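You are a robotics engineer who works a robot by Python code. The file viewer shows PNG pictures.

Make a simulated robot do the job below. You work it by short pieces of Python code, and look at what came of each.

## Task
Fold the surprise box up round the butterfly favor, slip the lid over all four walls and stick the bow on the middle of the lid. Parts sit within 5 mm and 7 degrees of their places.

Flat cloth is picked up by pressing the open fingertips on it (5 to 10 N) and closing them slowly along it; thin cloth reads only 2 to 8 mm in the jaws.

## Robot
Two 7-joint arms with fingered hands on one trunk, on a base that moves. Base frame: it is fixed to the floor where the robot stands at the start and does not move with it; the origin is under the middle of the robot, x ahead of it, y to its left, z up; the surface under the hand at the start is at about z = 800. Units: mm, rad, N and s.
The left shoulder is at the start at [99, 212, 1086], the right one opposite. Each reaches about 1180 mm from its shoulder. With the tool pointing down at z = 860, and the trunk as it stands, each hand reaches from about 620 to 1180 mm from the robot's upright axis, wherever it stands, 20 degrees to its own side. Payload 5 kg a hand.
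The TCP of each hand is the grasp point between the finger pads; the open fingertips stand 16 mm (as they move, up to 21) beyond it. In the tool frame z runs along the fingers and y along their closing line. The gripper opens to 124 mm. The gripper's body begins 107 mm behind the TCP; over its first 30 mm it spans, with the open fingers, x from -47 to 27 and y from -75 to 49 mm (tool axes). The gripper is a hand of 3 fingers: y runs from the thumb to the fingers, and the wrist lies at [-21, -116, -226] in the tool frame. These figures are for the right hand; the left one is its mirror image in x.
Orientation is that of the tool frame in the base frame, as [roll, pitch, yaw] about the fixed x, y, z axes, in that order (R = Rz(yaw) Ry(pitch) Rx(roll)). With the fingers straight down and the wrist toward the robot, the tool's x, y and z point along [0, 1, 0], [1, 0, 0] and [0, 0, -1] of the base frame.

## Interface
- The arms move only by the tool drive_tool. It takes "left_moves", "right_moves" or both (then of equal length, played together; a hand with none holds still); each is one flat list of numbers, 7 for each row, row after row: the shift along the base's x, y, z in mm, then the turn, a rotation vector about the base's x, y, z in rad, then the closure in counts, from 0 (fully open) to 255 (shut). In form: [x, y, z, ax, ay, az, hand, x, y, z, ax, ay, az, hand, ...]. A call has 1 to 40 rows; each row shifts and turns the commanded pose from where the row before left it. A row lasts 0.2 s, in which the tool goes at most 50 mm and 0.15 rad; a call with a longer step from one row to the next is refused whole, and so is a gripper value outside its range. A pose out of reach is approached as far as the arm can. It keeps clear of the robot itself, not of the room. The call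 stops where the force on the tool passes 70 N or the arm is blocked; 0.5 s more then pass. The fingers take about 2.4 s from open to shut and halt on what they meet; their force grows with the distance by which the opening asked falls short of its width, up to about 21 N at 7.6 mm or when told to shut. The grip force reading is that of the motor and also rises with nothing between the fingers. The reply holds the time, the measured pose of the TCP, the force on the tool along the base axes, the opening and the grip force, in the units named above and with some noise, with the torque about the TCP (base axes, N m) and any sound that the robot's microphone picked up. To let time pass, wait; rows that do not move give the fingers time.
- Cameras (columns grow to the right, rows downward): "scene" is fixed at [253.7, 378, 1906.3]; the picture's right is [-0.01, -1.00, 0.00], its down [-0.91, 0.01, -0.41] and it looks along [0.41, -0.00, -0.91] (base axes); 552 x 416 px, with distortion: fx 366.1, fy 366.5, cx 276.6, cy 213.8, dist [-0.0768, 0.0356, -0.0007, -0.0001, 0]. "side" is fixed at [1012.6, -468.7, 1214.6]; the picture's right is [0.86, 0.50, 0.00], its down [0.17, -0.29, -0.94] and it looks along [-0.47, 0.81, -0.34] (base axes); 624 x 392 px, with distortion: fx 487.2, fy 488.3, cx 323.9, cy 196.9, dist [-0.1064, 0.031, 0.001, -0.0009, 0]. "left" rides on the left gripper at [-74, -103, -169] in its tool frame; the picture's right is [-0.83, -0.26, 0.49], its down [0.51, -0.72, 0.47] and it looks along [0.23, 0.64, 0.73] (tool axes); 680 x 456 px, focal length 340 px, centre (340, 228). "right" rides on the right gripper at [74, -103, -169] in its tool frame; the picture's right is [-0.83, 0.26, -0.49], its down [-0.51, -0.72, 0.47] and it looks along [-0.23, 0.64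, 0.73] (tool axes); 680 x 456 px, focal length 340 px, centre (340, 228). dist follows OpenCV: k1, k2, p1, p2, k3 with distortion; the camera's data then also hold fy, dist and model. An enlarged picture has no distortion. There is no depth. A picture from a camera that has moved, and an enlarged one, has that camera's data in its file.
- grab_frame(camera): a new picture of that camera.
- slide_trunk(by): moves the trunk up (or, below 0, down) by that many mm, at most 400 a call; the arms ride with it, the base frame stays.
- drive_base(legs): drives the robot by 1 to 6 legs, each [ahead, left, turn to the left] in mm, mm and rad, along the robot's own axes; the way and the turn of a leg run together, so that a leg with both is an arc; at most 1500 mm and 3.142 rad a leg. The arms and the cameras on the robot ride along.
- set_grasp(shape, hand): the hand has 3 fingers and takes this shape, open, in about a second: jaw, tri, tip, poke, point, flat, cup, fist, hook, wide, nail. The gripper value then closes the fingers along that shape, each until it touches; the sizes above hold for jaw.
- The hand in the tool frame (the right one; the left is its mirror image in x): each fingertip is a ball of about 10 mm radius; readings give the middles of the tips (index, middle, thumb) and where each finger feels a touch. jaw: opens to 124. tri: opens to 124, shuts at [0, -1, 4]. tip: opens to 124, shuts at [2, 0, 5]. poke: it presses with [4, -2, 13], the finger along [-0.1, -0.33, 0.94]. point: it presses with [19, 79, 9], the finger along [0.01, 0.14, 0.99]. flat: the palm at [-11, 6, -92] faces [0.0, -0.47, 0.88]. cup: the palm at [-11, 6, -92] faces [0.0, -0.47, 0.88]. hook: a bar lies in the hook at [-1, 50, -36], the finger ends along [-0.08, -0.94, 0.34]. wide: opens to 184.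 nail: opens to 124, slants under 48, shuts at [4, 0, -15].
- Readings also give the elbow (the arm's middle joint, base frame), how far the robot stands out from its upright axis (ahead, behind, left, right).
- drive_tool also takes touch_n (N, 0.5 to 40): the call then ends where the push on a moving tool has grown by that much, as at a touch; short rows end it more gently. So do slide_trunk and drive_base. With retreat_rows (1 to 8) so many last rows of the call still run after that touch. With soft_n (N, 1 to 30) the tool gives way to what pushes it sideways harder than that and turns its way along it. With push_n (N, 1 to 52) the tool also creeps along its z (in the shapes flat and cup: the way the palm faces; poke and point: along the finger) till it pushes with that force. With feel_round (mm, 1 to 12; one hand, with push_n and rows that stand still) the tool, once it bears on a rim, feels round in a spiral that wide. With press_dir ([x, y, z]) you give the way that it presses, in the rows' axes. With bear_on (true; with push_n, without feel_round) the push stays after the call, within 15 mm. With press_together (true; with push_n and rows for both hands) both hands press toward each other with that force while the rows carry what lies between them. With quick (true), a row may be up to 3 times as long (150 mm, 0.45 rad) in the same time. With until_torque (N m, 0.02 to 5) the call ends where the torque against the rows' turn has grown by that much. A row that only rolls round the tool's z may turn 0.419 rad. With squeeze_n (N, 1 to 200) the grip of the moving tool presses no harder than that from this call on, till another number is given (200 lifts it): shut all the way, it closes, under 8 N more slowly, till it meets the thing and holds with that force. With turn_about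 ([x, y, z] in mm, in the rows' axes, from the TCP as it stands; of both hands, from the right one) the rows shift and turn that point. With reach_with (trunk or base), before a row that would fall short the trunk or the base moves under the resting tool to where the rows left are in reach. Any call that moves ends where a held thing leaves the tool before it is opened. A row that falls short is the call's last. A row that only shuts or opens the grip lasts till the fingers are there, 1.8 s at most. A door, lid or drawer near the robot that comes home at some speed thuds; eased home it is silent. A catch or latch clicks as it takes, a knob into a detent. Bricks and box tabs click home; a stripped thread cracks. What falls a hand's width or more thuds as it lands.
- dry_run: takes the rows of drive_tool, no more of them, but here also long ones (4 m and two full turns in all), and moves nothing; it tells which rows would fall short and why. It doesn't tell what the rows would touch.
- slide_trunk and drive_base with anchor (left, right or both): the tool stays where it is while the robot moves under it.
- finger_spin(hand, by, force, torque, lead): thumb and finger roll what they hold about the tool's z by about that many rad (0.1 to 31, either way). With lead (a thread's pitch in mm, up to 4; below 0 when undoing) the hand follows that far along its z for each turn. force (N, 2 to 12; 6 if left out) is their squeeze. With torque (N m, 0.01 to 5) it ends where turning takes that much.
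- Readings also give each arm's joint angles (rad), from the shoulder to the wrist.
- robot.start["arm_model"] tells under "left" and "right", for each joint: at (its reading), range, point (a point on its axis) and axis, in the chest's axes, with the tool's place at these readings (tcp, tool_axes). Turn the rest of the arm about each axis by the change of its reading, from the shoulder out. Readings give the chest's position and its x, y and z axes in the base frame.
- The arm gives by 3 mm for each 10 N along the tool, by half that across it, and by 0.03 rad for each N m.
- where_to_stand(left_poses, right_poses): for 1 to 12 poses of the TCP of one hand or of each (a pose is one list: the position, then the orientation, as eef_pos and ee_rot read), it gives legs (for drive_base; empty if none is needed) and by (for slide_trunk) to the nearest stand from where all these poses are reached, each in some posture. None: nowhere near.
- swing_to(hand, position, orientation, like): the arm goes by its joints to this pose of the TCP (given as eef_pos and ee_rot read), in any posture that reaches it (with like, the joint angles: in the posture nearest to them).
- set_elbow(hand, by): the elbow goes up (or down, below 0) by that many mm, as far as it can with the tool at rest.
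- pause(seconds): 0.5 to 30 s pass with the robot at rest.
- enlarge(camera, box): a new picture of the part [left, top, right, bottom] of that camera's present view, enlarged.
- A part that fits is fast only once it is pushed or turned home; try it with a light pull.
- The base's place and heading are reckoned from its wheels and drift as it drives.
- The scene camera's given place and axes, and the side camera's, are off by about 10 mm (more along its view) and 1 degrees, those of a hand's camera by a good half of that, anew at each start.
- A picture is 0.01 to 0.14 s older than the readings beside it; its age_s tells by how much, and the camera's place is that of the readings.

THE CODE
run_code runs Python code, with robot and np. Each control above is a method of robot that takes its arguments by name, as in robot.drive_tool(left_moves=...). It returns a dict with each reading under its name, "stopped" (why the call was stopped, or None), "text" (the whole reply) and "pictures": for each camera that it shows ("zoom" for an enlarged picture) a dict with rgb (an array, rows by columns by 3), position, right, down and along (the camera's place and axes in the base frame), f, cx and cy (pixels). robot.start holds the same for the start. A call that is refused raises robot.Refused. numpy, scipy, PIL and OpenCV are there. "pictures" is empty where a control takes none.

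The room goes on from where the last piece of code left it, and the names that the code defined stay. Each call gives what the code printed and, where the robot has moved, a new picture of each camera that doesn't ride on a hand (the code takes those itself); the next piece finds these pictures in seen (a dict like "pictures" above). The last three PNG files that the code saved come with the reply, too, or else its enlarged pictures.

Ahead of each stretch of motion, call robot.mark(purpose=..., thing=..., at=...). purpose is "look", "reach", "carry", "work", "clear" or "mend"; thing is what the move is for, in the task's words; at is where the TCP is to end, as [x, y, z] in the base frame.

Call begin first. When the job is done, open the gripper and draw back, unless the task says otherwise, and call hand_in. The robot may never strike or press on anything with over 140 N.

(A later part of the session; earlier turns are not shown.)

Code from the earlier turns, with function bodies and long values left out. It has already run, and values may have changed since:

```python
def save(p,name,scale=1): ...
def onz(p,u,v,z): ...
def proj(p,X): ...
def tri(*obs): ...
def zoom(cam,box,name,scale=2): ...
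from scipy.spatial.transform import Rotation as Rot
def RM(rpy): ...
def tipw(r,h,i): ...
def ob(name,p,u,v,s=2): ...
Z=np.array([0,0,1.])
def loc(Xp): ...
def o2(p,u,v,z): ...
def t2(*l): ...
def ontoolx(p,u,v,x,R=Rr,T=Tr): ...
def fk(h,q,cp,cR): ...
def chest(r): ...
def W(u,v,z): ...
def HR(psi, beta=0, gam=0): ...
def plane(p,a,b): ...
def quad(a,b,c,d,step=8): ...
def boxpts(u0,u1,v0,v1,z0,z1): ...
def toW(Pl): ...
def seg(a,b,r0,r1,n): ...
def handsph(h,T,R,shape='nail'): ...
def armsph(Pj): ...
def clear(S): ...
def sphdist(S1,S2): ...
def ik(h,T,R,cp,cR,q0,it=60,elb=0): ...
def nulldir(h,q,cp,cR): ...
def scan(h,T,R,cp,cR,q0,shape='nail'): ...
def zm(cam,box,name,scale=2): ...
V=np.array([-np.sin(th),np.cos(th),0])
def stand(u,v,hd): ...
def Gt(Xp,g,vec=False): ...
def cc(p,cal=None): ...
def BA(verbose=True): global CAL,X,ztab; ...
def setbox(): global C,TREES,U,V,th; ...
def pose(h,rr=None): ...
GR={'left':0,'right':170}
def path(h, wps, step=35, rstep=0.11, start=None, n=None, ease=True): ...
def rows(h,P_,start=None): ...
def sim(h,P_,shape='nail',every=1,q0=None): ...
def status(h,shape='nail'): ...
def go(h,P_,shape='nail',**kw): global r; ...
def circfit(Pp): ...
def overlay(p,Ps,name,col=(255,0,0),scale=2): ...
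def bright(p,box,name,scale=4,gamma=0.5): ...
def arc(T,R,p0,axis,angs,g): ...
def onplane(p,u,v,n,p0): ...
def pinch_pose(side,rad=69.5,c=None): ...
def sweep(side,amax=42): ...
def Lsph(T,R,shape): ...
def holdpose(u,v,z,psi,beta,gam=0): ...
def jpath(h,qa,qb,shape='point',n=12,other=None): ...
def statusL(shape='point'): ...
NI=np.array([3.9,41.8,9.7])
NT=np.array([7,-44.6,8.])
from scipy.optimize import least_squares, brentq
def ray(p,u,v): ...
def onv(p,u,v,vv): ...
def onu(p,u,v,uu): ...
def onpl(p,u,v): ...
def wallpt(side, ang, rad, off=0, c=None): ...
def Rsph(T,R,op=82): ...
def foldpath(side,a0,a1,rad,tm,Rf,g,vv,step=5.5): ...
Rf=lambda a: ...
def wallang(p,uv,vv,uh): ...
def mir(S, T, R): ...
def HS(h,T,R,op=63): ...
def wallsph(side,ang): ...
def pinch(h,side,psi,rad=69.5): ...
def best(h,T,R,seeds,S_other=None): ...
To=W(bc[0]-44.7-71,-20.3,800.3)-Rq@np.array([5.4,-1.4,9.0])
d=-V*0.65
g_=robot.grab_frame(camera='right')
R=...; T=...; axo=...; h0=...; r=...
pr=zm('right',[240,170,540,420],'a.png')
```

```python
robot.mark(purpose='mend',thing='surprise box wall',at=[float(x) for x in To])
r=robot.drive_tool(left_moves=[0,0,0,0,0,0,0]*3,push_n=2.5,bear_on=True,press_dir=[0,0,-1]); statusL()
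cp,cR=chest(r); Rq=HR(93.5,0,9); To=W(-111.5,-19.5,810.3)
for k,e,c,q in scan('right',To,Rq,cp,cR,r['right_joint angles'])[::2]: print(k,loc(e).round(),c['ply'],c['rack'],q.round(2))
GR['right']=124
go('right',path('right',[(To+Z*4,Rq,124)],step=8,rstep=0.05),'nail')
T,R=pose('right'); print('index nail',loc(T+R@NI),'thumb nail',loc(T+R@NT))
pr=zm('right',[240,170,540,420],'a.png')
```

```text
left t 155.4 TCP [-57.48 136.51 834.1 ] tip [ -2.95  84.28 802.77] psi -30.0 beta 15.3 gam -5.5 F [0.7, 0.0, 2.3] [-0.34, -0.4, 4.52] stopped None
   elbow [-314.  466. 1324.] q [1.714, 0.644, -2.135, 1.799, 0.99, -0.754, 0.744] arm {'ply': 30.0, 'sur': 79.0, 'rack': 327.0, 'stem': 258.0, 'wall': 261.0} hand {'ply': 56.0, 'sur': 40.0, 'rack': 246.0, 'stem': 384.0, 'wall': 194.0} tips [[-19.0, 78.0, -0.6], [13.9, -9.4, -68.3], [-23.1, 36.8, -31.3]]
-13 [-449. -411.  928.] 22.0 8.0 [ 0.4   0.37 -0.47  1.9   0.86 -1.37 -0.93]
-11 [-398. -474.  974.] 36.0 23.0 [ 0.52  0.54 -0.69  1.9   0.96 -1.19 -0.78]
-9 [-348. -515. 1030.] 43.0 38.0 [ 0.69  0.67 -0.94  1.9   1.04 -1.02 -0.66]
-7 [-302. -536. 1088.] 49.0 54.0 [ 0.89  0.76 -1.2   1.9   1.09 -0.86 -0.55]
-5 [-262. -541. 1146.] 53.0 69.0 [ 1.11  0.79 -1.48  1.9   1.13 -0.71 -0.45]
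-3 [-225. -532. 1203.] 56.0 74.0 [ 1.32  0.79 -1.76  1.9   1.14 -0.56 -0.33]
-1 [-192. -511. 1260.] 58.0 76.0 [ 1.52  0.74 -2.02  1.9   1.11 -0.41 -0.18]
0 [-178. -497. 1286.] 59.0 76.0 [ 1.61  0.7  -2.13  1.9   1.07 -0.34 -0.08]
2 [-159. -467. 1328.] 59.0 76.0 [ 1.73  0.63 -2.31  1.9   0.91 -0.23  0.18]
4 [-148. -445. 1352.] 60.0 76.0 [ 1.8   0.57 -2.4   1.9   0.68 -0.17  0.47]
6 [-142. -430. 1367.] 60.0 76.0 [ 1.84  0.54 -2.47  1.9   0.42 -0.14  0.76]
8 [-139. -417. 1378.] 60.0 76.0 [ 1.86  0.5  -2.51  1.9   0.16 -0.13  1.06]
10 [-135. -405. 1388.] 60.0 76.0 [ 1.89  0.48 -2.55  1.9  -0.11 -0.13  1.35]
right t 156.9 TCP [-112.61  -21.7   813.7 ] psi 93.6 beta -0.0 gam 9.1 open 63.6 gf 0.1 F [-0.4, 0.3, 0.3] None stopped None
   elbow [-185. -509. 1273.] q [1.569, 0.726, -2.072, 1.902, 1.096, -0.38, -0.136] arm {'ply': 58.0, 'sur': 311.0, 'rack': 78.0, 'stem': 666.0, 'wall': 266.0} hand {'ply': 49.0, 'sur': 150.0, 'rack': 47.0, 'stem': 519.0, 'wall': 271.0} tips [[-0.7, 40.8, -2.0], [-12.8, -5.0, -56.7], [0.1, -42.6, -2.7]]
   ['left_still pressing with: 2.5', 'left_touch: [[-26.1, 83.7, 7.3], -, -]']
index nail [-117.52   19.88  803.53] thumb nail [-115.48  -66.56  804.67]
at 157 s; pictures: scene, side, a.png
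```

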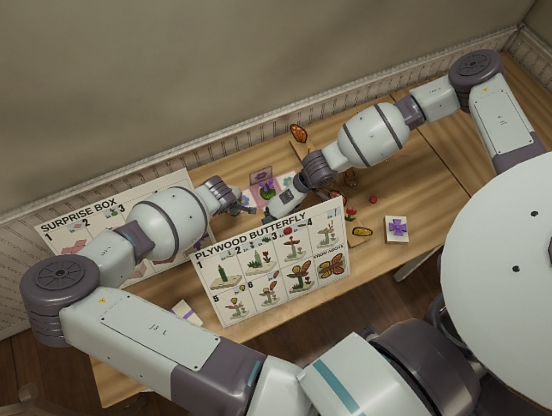

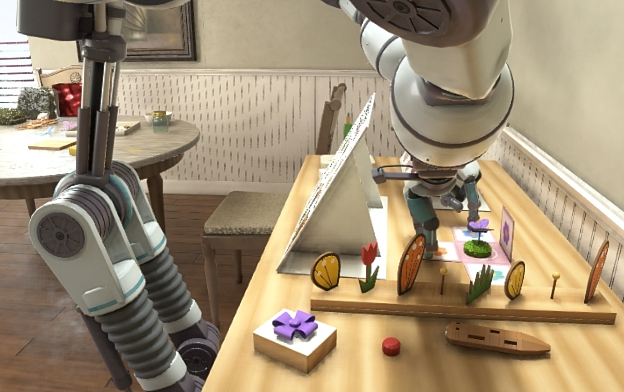

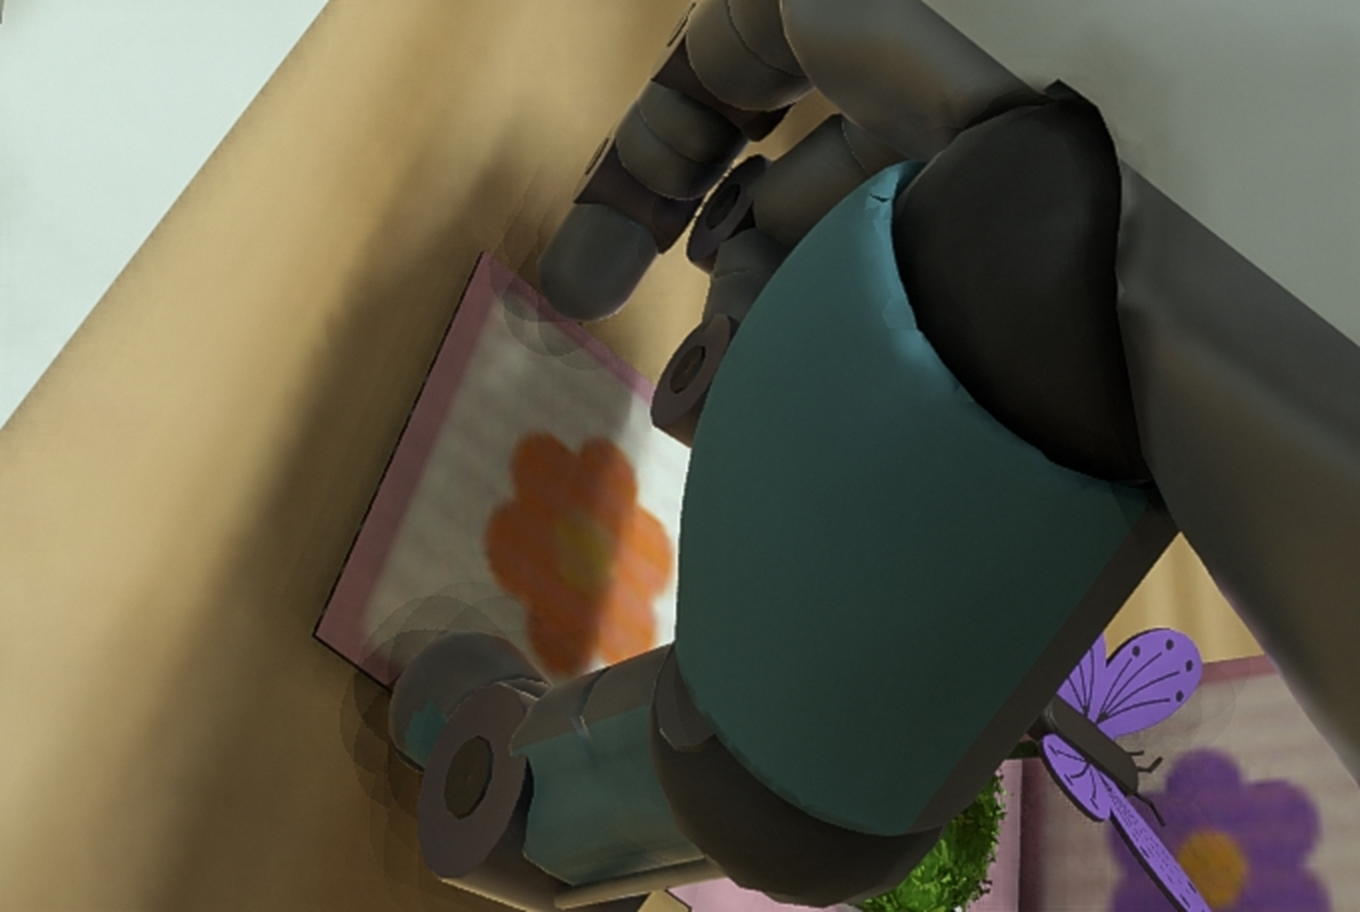

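```python
def gaps(p,pts,axis=1,h='right'):
    # pts: index-side outer corner, index-side edge point, thumb-side outer corner, thumb-side edge point
    zc=brentq(lambda z:np.linalg.norm(o2(p,*pts[0],z)-o2(p,*pts[2],z))-81.5,780,820)
    A_=[loc(o2(p,*uv,zc)) for uv in pts]; T,R=pose(h); m=np.array([1 if h=='right' else -1,1,1]); ni,nt=loc(T+R@(NI*m)),loc(T+R@(NT*m)); o=1-axis
    e=lambda a,b,x:a[axis]+(b[axis]-a[axis])*(x[o]-a[o])/(b[o]-a[o])
    ei,et=e(A_[0],A_[1],ni),e(A_[2],A_[3],nt); s=np.sign(ni[axis]-nt[axis])
    print('card z %.1f'%zc,'index gap %.2f thumb gap %.2f'%(s*(ni[axis]-ei),s*(et-nt[axis])),'nail heights %.1f %.1f'%(ni[2]-zc+1.2,nt[2]-zc+1.2),'from outer edge %.1f'%abs(ni[o]-A_[0][o]),'edge yaw %.1f'%np.degrees(np.arctan((A_[0][o]-A_[2][o])/(A_[0][axis]-A_[2][axis]))),A_[0],A_[2])
gaps(pr,[(483,253),(652,383),(314,635),(390,690)])
cp,cR=chest(r); T,R=pose('right')
q_,_=ik('right',T,R,cp,cR,[1.2,0.79,-1.6,1.9,1.13,-0.65,-0.4]); sim('right',arc(T,R,h0,axo,np.arange(0,37,6.),132),'nail',q0=q_)
r=robot.set_elbow(hand='right',by=-105); status('right')
pr=zm('right',[240,170,540,420],'a.png')
```

```text
card z 800.8 index gap -2.25 thumb gap 6.06 nail heights 4.0 5.1 from outer edge 11.6 edge yaw 0.7 [-129.12   21.73  800.77] [-130.13  -59.76  800.77]
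0 [-113.  -22.  814.] True elb [-247. -542. 1172.] ply 54.0 hand rack 47.0 [ 1.2   0.8  -1.6   1.91  1.13 -0.65 -0.4 ]
1 [-111.  -22.  821.] True elb [-237. -536. 1182.] ply 73.0 hand rack 56.0 [ 1.24  0.79 -1.61  1.86  1.34 -0.67 -0.49]
2 [-108.  -22.  827.] True elb [-230. -528. 1186.] ply 93.0 hand ply 67.0 [ 1.26  0.77 -1.6   1.8   1.53 -0.72 -0.59]
3 [-105.  -22.  834.] True elb [-224. -520. 1185.] rack 100.0 hand rack 78.0 [ 1.27  0.75 -1.58  1.73  1.69 -0.79 -0.67]
4 [-101.  -22.  840.] True elb [-219. -510. 1182.] rack 106.0 hand rack 83.0 [ 1.26  0.73 -1.56  1.66  1.82 -0.87 -0.72]
5 [-97. -22. 845.] True elb [-214. -498. 1177.] rack 104.0 hand rack 81.0 [ 1.26  0.7  -1.53  1.58  1.94 -0.95 -0.76]
6 [-92. -22. 850.] True elb [-209. -484. 1172.] rack 85.0 hand rack 76.0 [ 1.25  0.67 -1.51  1.5   2.03 -1.04 -0.79]
right t 158.4 TCP [-112.13  -20.38  811.6 ] psi 93.6 beta -0.0 gam 9.1 open 63.6 gf 0.0 F [0.5, 0.1, 0.1] None stopped None
   elbow [-245. -542. 1174.] q [1.213, 0.799, -1.613, 1.901, 1.141, -0.639, -0.394] arm {'ply': 55.0, 'sur': 311.0, 'rack': 75.0, 'stem': 667.0, 'wall': 279.0} hand {'ply': 50.0, 'sur': 148.0, 'rack': 46.0, 'stem': 518.0, 'wall': 270.0} tips [[-0.7, 40.8, -2.0], [-12.8, -5.0, -56.7], [0.1, -42.6, -2.7]]
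   ['left_still pressing with: 2.5', 'left_touch: [[-25.3, 84.0, 8.0], -, -]']
at 158 s; pictures: scene, side, a.png
```

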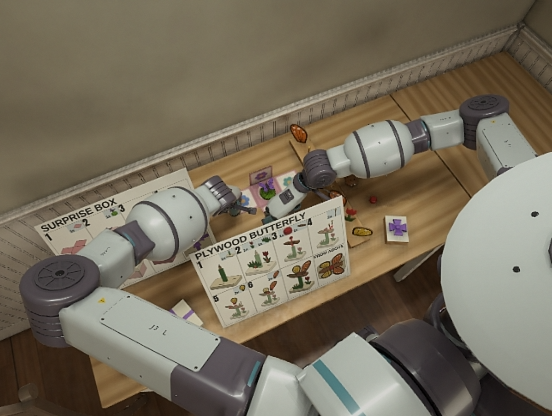

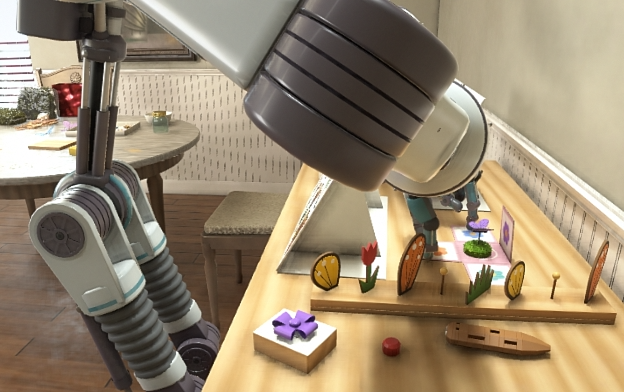

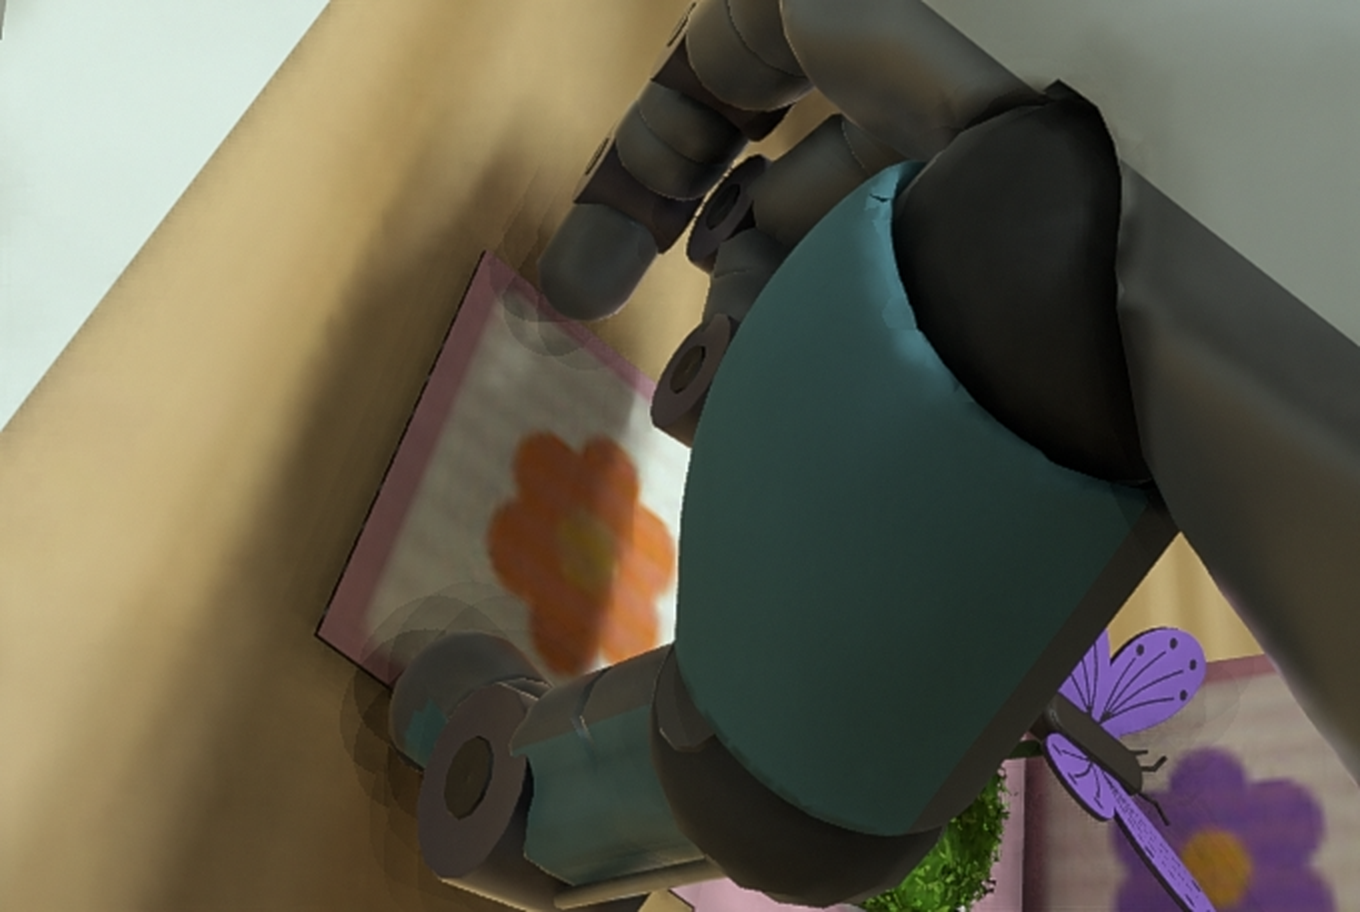

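```python
print(r['pictures'].keys(), robot.start['pictures'].keys())
MT={}
for h in ('left','right'):
    p=robot.start['pictures'][h]; T,R=pose(h,robot.start); M=np.array([p['right'],p['down'],p['along']],float).T
    MT[h]=(R.T@(np.array(p['position'])-T),R.T@M); print(h,MT[h])
ps_=[robot.grab_frame(camera='right')['pictures']['right'] for _ in range(5)]
def toolof(p,h):
    M=np.array([p['right'],p['down'],p['along']],float).T; R=M@MT[h][1].T; U_,_,Vt=np.linalg.svd(R); R=U_@Vt
    return np.array(p['position'])-R@MT[h][0],R
for p in ps_+[pr]: print(loc(toolof(p,'right')[0]),np.round(p['along'],4),p['cx'],p['cy'],p['f'])
print(loc(pose('right')[0]))
```

```text
dict_keys([]) dict_keys(['scene', 'right', 'left', 'side'])
left (array([ -73.41, -103.78, -169.83]), array([[-0.83,  0.51,  0.23],
       [-0.26, -0.72,  0.64],
       [ 0.49,  0.47,  0.73]]))
right (array([  74.65, -103.28, -168.81]), array([[-0.83, -0.51, -0.23],
       [ 0.26, -0.72,  0.64],
       [-0.49,  0.47,  0.73]]))
[-111.08  -19.13  813.63] [ 0.01  0.73 -0.68] 340.0 228.0 340.0
[-111.08  -19.13  813.63] [ 0.01  0.73 -0.68] 340.0 228.0 340.0
[-111.08  -19.13  813.63] [ 0.01  0.73 -0.68] 340.0 228.0 340.0
[-111.08  -19.13  813.63] [ 0.01  0.73 -0.68] 340.0 228.0 340.0
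[-111.08  -19.13  813.63] [ 0.01  0.73 -0.68] 340.0 228.0 340.0
[-111.08  -19.13  813.63] [ 0.01  0.73 -0.68] 248.8 105.8 620.2
[-112.13  -20.38  811.6 ]
at 158 s; pictures: none, as the robot has not moved
```

```python
def gaps(p,pts,axis=1,h='right',dn=(0,0)):
    zc=brentq(lambda z:np.linalg.norm(o2(p,*pts[0],z)-o2(p,*pts[2],z))-81.5,770,830)
    A_=[loc(o2(p,*uv,zc)) for uv in pts]; T,R=toolof(p,h); m=np.array([1 if h=='right' else -1,1,1]); ni,nt=loc(T+R@(NI*m)),loc(T+R@(NT*m)); o=1-axis
    e=lambda a,b,x:a[axis]+(b[axis]-a[axis])*(x[o]-a[o])/(b[o]-a[o])
    ei,et=e(A_[0],A_[1],ni),e(A_[2],A_[3],nt); s=np.sign(ni[axis]-nt[axis])
    print('card z %.1f'%zc,'index gap %.2f thumb gap %.2f'%(s*(ni[axis]-ei),s*(et-nt[axis])),'nail heights %.1f %.1f'%(ni[2]-zc+1.2,nt[2]-zc+1.2),'from outer edge %.1f'%abs(ni[o]-A_[0][o]),'edge yaw %.1f'%np.degrees(np.arctan((A_[0][o]-A_[2][o])/(A_[0][axis]-A_[2][axis]))))
print('first hover'); gaps(pr,[(474,253),(652,387),(301,639),(388,700)])
print('thumb on rim'); gaps(pr,[(483,255),(652,384),(310,647),(388,701)])
print('both down'); gaps(pr,[(481,244),(652,377),(311,633),(390,690)])
print('now'); gaps(pr,[(485,252),(652,382),(316,634),(390,688)])
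```

```text
first hover
card z 800.5 index gap 1.83 thumb gap 1.72 nail heights 4.2 5.2 from outer edge 15.1 edge yaw 0.7
thumb on rim
card z 803.3 index gap 3.36 thumb gap 0.44 nail heights 1.4 2.4 from outer edge 14.4 edge yaw 0.7
both down
card z 803.3 index gap 1.61 thumb gap 1.95 nail heights 1.4 2.4 from outer edge 15.7 edge yaw 0.3
now
card z 800.8 index gap 0.38 thumb gap 3.31 nail heights 3.9 5.0 from outer edge 13.1 edge yaw 0.8
at 158 s; pictures: none, as the robot has not moved
```

```python
T,R=pose('right')
go('right',[(T-Z*1.5+V*0.7,R,124),(T-Z*3+V*0.7,R,124),(T-Z*5+V*0.7,R,124),(T-Z*7+V*0.7,R,124)],'nail',touch_n=2.5)
r=robot.drive_tool(right_moves=[0,0,0,0,0,0,124]*4,push_n=9); status('right')
pr=zm('right',[240,170,540,420],'a.png')
ps=zm('side',[390,215,470,280],'c.png')
```

```text
right t 159.7 TCP [-112.42  -19.81  810.  ] psi 93.6 beta -0.1 gam 9.1 open 63.6 gf 0.1 F [0.4, -0.5, 0.6] None stopped stopped in row 4 (right hand): the force on the tool changed by as much as was asked; the commanded pose now lies on the row's line, as far along as the tool got
   elbow [-247. -540. 1174.] q [1.21, 0.796, -1.613, 1.895, 1.138, -0.635, -0.394] arm {'ply': 56.0, 'sur': 310.0, 'rack': 72.0, 'stem': 666.0, 'wall': 278.0} hand {'ply': 51.0, 'sur': 148.0, 'rack': 46.0, 'stem': 518.0, 'wall': 270.0} tips [[-0.7, 40.8, -2.0], [-12.8, -5.0, -56.7], [0.1, -42.6, -2.7]]
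   ['left_still pressing with: 2.5', 'left_touch: [[-25.6, 87.3, 5.6], -, -]', "stopped in row 4 (right hand): the force on the tool changed by as much as was asked; the commanded pose now lies on the row's line, as far along as the tool got"]
right t 160.8 TCP [-112.41  -20.04  810.4 ] psi 93.6 beta -0.4 gam 8.9 open 63.6 gf 0.1 F [-1.4, -1.7, 10.0] [-0.37, -1.37, 7.89] stopped None
   elbow [-247. -540. 1174.] q [1.208, 0.794, -1.613, 1.89, 1.147, -0.63, -0.405] arm {'ply': 54.0, 'sur': 310.0, 'rack': 70.0, 'stem': 665.0, 'wall': 280.0} hand {'ply': 51.0, 'sur': 148.0, 'rack': 45.0, 'stem': 518.0, 'wall': 270.0} tips [[-0.7, 40.8, -2.0], [-12.8, -5.0, -56.7], [1.0, -43.3, -3.6]]
   ['left_still pressing with: 2.5', 'left_touch: [[-25.5, 85.0, 6.5], -, -]', 'right_touch: [[4.0, 41.4, 9.8], -, [6.3, -44.2, 9.0]]']
at 161 s; pictures: scene, side, a.png, c.png
```

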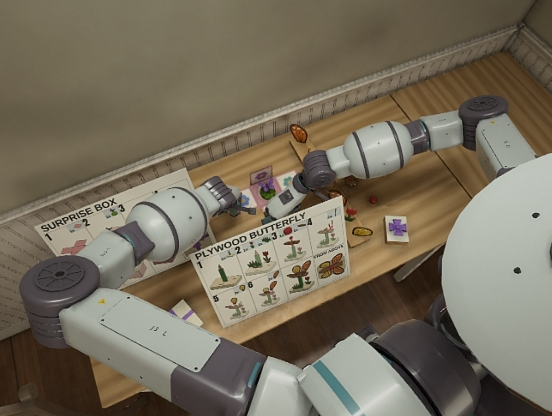

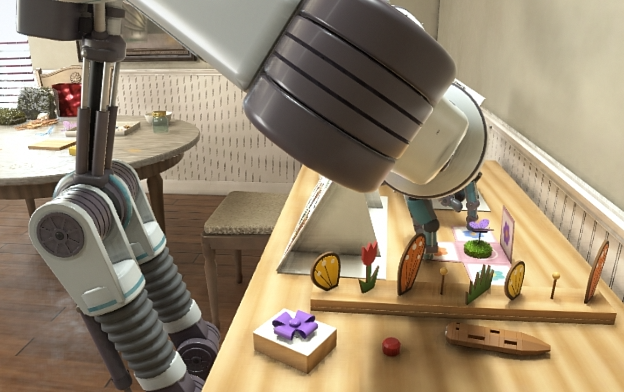

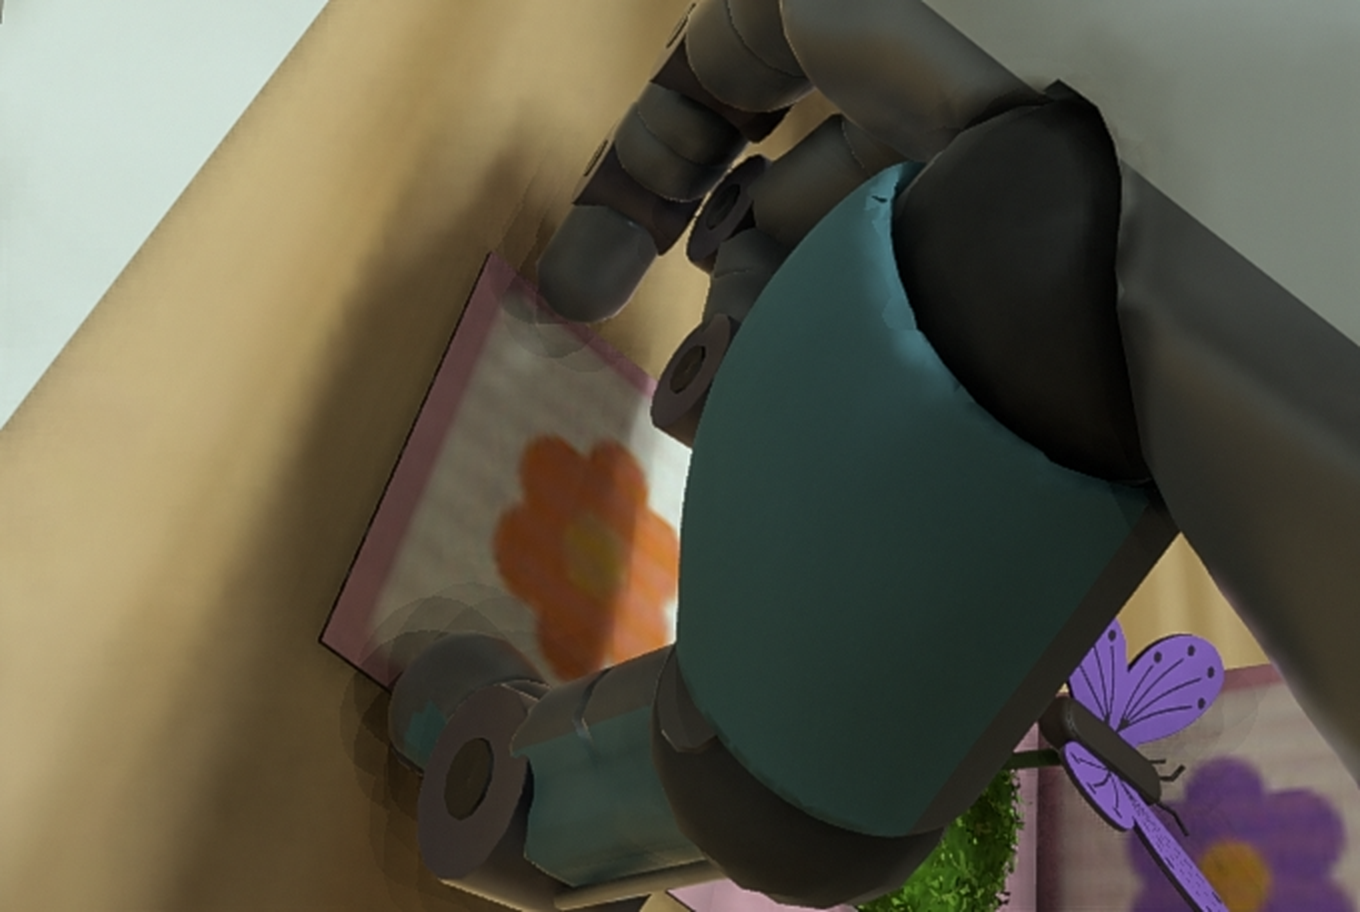

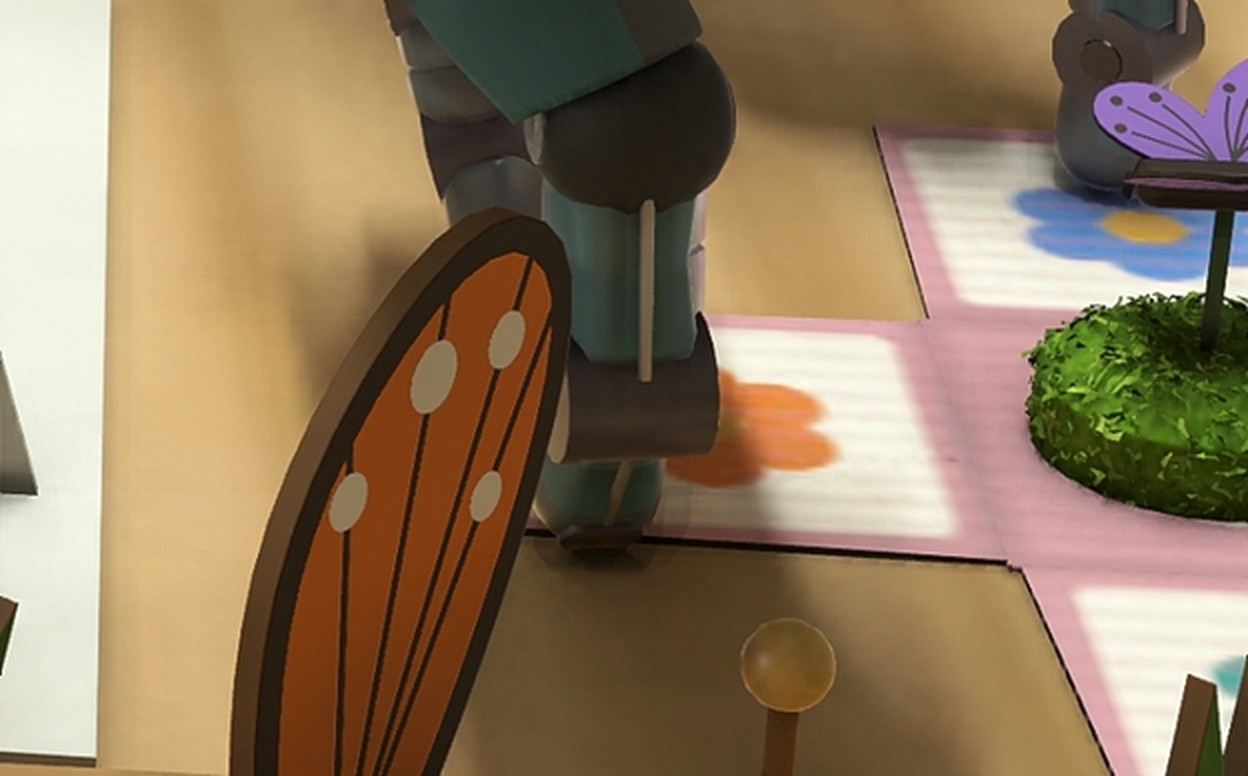

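```python
gaps(pr,[(490,253),(652,379),(320,641),(390,691)])
r=robot.drive_tool(right_moves=[0,0,0,0,0,0,132]*5,squeeze_n=6); GR['right']=132; status('right')
ps=zm('side',[415,243,445,263],'a.png')
Fz=r['right_mean force'][2]
if r['right_gripper_force']>4 and r['right_gripper_width']>61:
    T,R=pose('right'); Tg,Rg=T.copy(),R.copy(); h0=W(-45.6,-21,800.3); axo=Rot.from_rotvec(Z*np.radians(-0.6)).apply(V)
    PA=arc(T,R,h0,axo,[1,2.5,4,5],132)
    robot.mark(purpose='work',thing='surprise box wall',at=[float(x) for x in arc(T,R,h0,axo,[29],132)[0][0]])
    r=robot.drive_tool(right_moves=[0,0,Fz/4,0,0,0,132]*2+[0,0,0,0,0,0,132]+rows('right',PA)); status('right')
ps=zm('side',[415,240,445,260],'c.png')
```

```text
card z 801.9 index gap 2.24 thumb gap 1.56 nail heights 1.1 1.8 from outer edge 13.3 edge yaw 0.9
right t 162.5 TCP [-112.17  -20.47  810.2 ] psi 93.5 beta -0.1 gam 9.2 open 63.5 gf 6.0 F [-0.8, -1.4, 8.2] [-0.59, -1.8, 8.95] stopped None
   elbow [-244. -536. 1174.] q [1.21, 0.794, -1.613, 1.892, 1.14, -0.635, -0.398] arm {'ply': 54.0, 'sur': 310.0, 'rack': 71.0, 'stem': 665.0, 'wall': 280.0} hand {'ply': 51.0, 'sur': 148.0, 'rack': 45.0, 'stem': 518.0, 'wall': 270.0} tips [[0.5, 41.7, -2.7], [-12.0, -3.7, -71.2], [1.0, -41.8, -2.5]]
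   ['left_still pressing with: 2.5', 'left_touch: [[-24.7, 84.8, 6.9], -, -]', 'right_touch: [[2.3, 42.7, 8.6], -, [1.5, -41.6, 9.2]]']
right t 164.4 TCP [-110.04  -20.12  816.3 ] psi 93.4 beta -0.6 gam 4.2 open 63.5 gf 5.9 F [-0.2, -0.2, 0.3] None stopped None
   elbow [-241. -534. 1177.] q [1.232, 0.789, -1.609, 1.857, 1.311, -0.658, -0.485] arm {'ply': 71.0, 'sur': 307.0, 'rack': 80.0, 'stem': 672.0, 'wall': 258.0} hand {'ply': 58.0, 'sur': 147.0, 'rack': 52.0, 'stem': 520.0, 'wall': 249.0} tips [[1.1, 41.9, -2.4], [-12.0, -3.6, -70.8], [1.5, -40.8, -3.3]]
   ['left_still pressing with: 2.5', 'left_touch: [[-25.5, 84.8, 7.7], -, -]', 'right_touch: [[0.0, 41.7, 8.0], -, [-3.7, -41.7, 10.4]]']
at 164 s; pictures: scene, side, a.png, c.png
```

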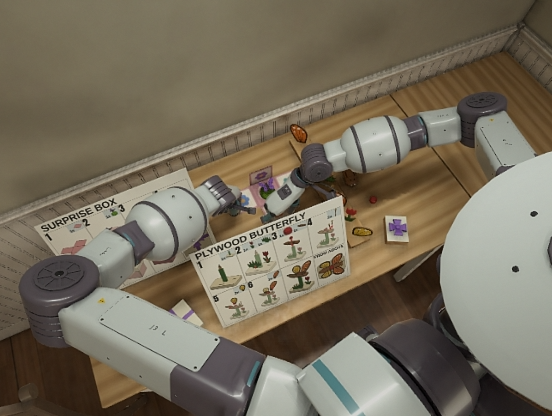

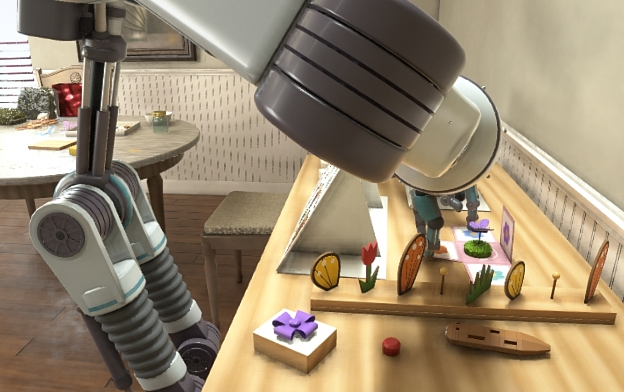

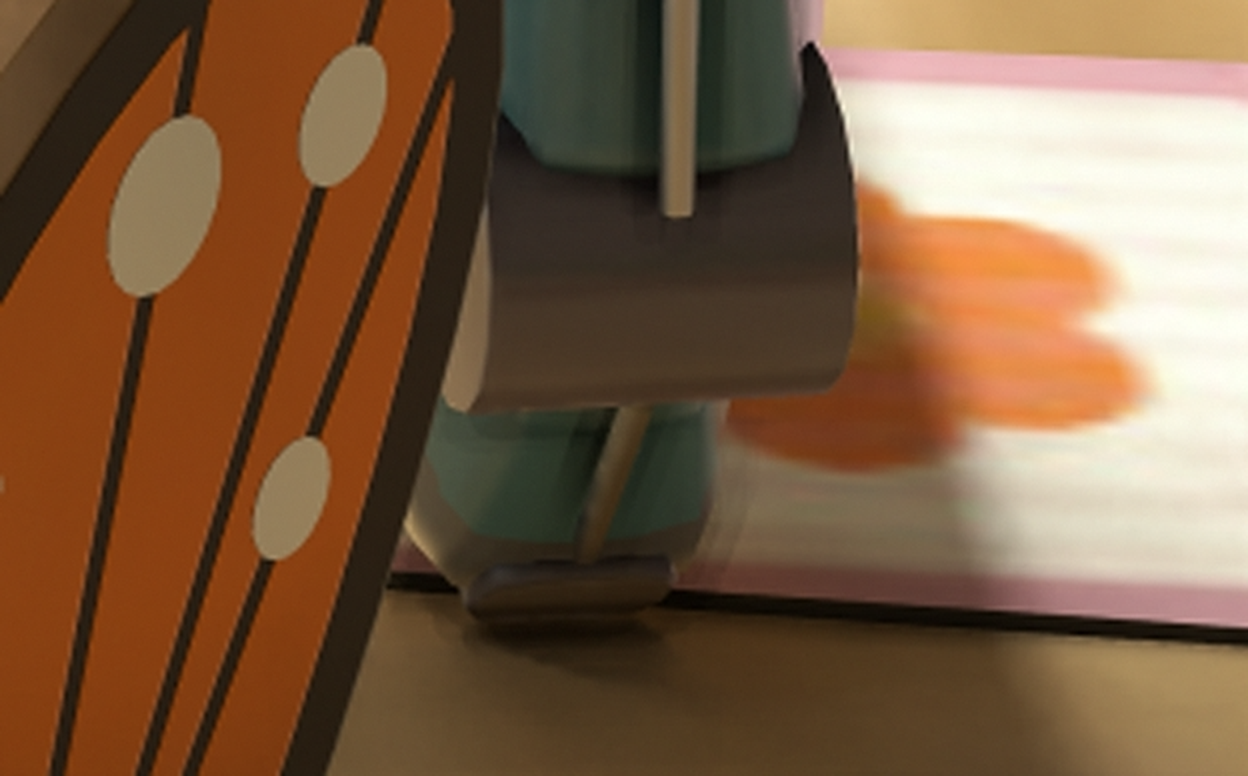

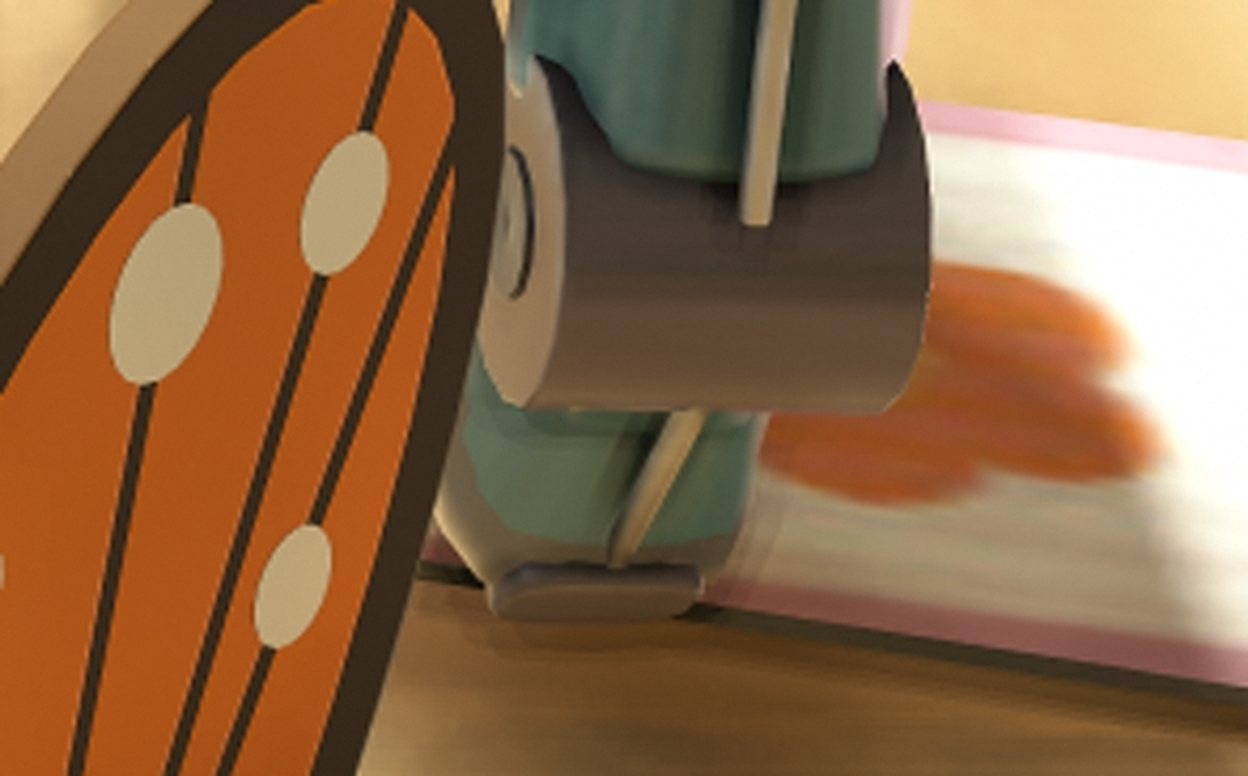

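```python
PA=arc(Tg,Rg,h0,axo,[5,6.5,8.5,10.5,12.5,14.5,16.5,18.5,20.5,22.5,24.5,26.5,28,29],132)
r=robot.drive_tool(right_moves=rows('right',PA[1:],start=PA[0][:2])); status('right')
if r['stopped'] is None:
    r=robot.pause(seconds=6); status('right')
ps=zm('side',[400,190,540,280],'c.png'); pr=zm('right',[240,170,540,420],'a.png')
```

```text
right t 167.5 TCP [-98.69 -20.73 840.5 ] psi 93.0 beta -2.1 gam -19.7 open 63.5 gf 5.6 F [-1.6, -0.3, -0.7] None stopped None
   elbow [-221. -496. 1169.] q [1.236, 0.698, -1.51, 1.588, 1.901, -0.948, -0.759] arm {'ply': 138.0, 'sur': 293.0, 'rack': 105.0, 'stem': 701.0, 'wall': 156.0} hand {'ply': 106.0, 'sur': 146.0, 'rack': 83.0, 'stem': 530.0, 'wall': 146.0} tips [[1.1, 41.9, -2.4], [-12.0, -3.6, -70.8], [1.5, -40.8, -3.3]]
   ['left_still pressing with: 2.5', 'left_touch: [[-25.7, 83.3, 7.8], -, -]', 'right_touch: [[0.9, 41.8, 8.8], -, [-3.6, -42.1, 9.8]]']
right t 173.5 TCP [-98.46 -20.94 840.6 ] psi 93.0 beta -2.1 gam -19.6 open 63.5 gf 5.9 F [0.8, -0.8, -0.1] [0.2, 0.05, -0.54] stopped None
   elbow [-221. -496. 1169.] q [1.236, 0.698, -1.51, 1.588, 1.901, -0.948, -0.757] arm {'ply': 138.0, 'sur': 293.0, 'rack': 105.0, 'stem': 701.0, 'wall': 156.0} hand {'ply': 107.0, 'sur': 146.0, 'rack': 82.0, 'stem': 530.0, 'wall': 147.0} tips [[1.1, 41.9, -2.4], [-12.0, -3.6, -70.8], [1.5, -40.8, -3.3]]
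   ['left_still pressing with: 2.5', 'left_touch: [[-25.3, 84.7, 6.6], -, -]', 'right_touch: [[0.4, 41.5, 9.2], -, [-4.5, -41.8, 11.1]]']
at 173 s; pictures: scene, side, c.png, a.png
```

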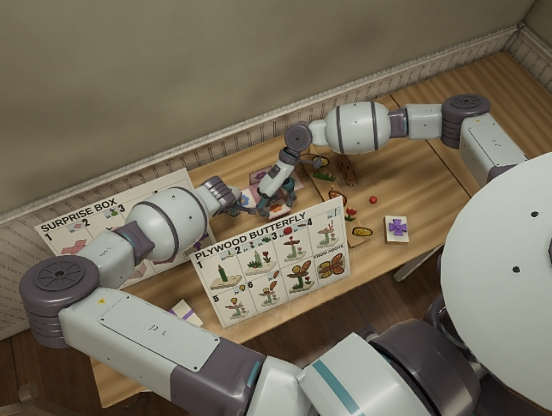

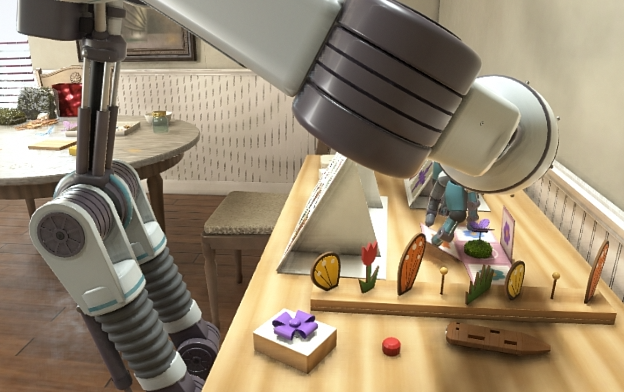

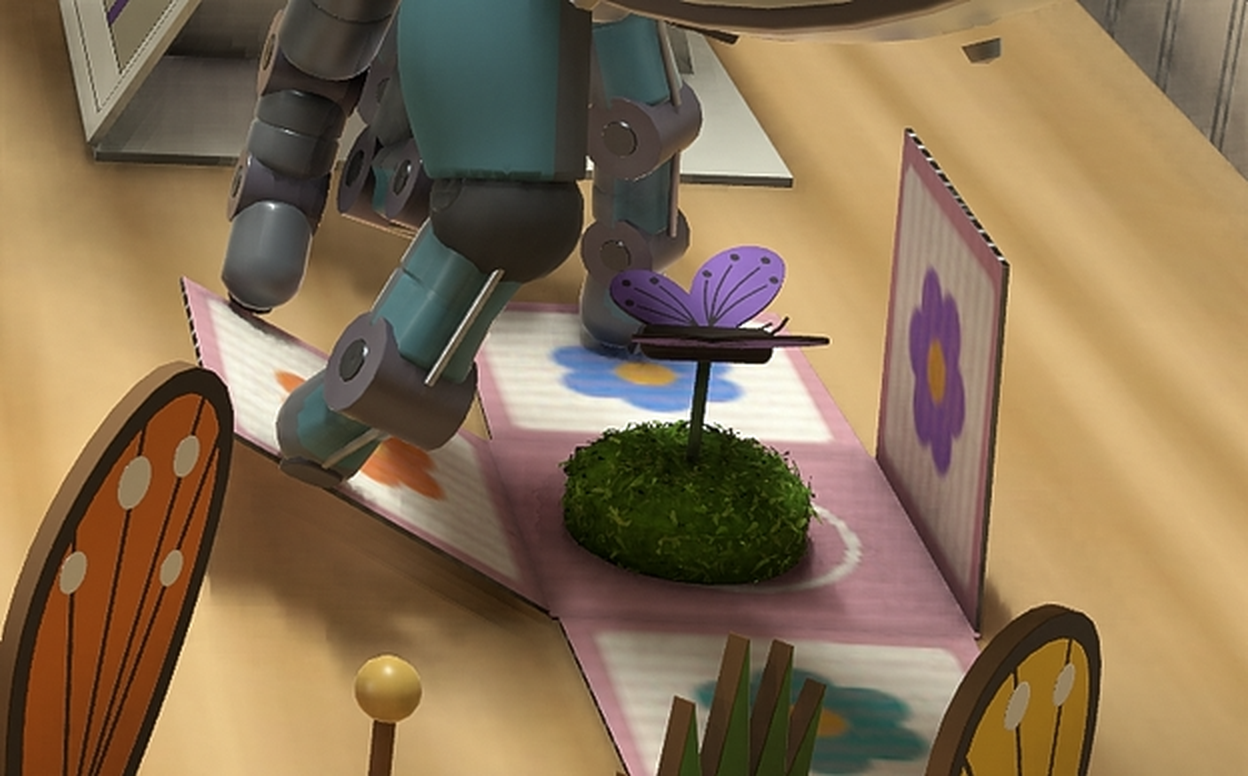

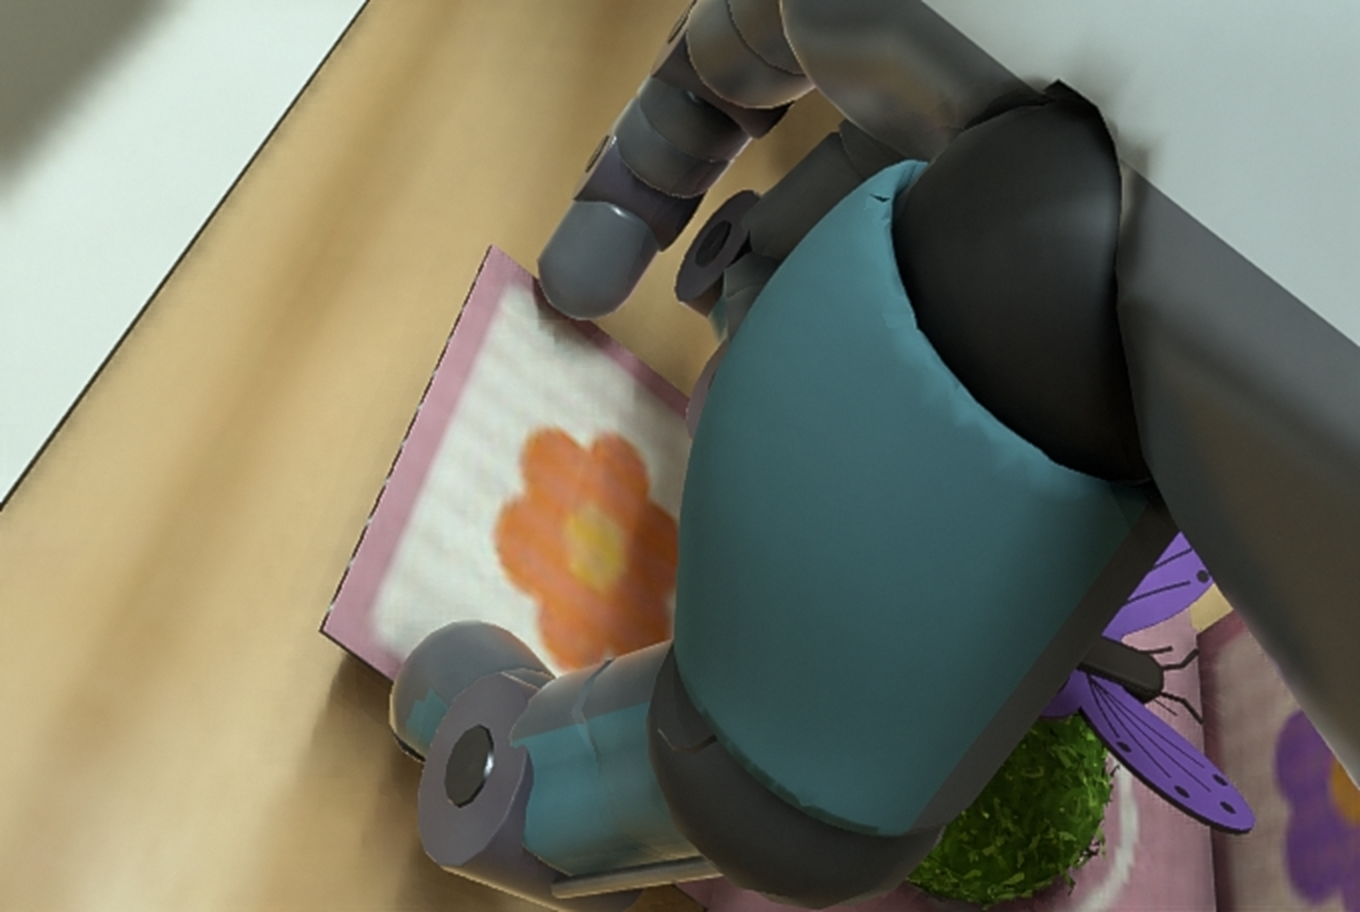

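```python
print(onv(ps,183,279,20.3), [loc(o2(ps,*uv,801.2)) for uv in [(557,616),(491,438),(977,636),(877,457)]])
r=robot.drive_tool(right_moves=[0,0,0,0,0,0,64]); GR['right']=64; status('right')
ps=zm('side',[400,190,540,280],'c.png'); pr=zm('right',[240,170,540,420],'a.png')
```

```text
[-120.36   20.3   841.69] [array([-45.87, -65.58, 801.2 ]), array([-44.44,  26.15, 801.2 ]), array([ 42.68, -66.75, 801.2 ]), array([ 44.64,  23.8 , 801.2 ])]
right t 175.1 TCP [-98.36 -20.98 840.7 ] psi 93.0 beta -2.1 gam -19.6 open 92.7 gf 0.1 F [0.6, 0.1, 0.8] [0.27, -0.08, -0.03] stopped None
   elbow [-221. -496. 1169.] q [1.236, 0.698, -1.51, 1.588, 1.901, -0.948, -0.759] arm {'ply': 138.0, 'sur': 293.0, 'rack': 105.0, 'stem': 701.0, 'wall': 155.0} hand {'ply': 107.0, 'sur': 146.0, 'rack': 82.0, 'stem': 531.0, 'wall': 146.0} tips [[-0.6, 55.9, 4.8], [-13.4, -4.2, -57.1], [0.3, -58.9, 3.6]]
   ['left_still pressing with: 2.5', 'left_touch: [[-25.9, 84.9, 7.5], -, -]']
at 175 s; pictures: scene, side, c.png, a.png
```

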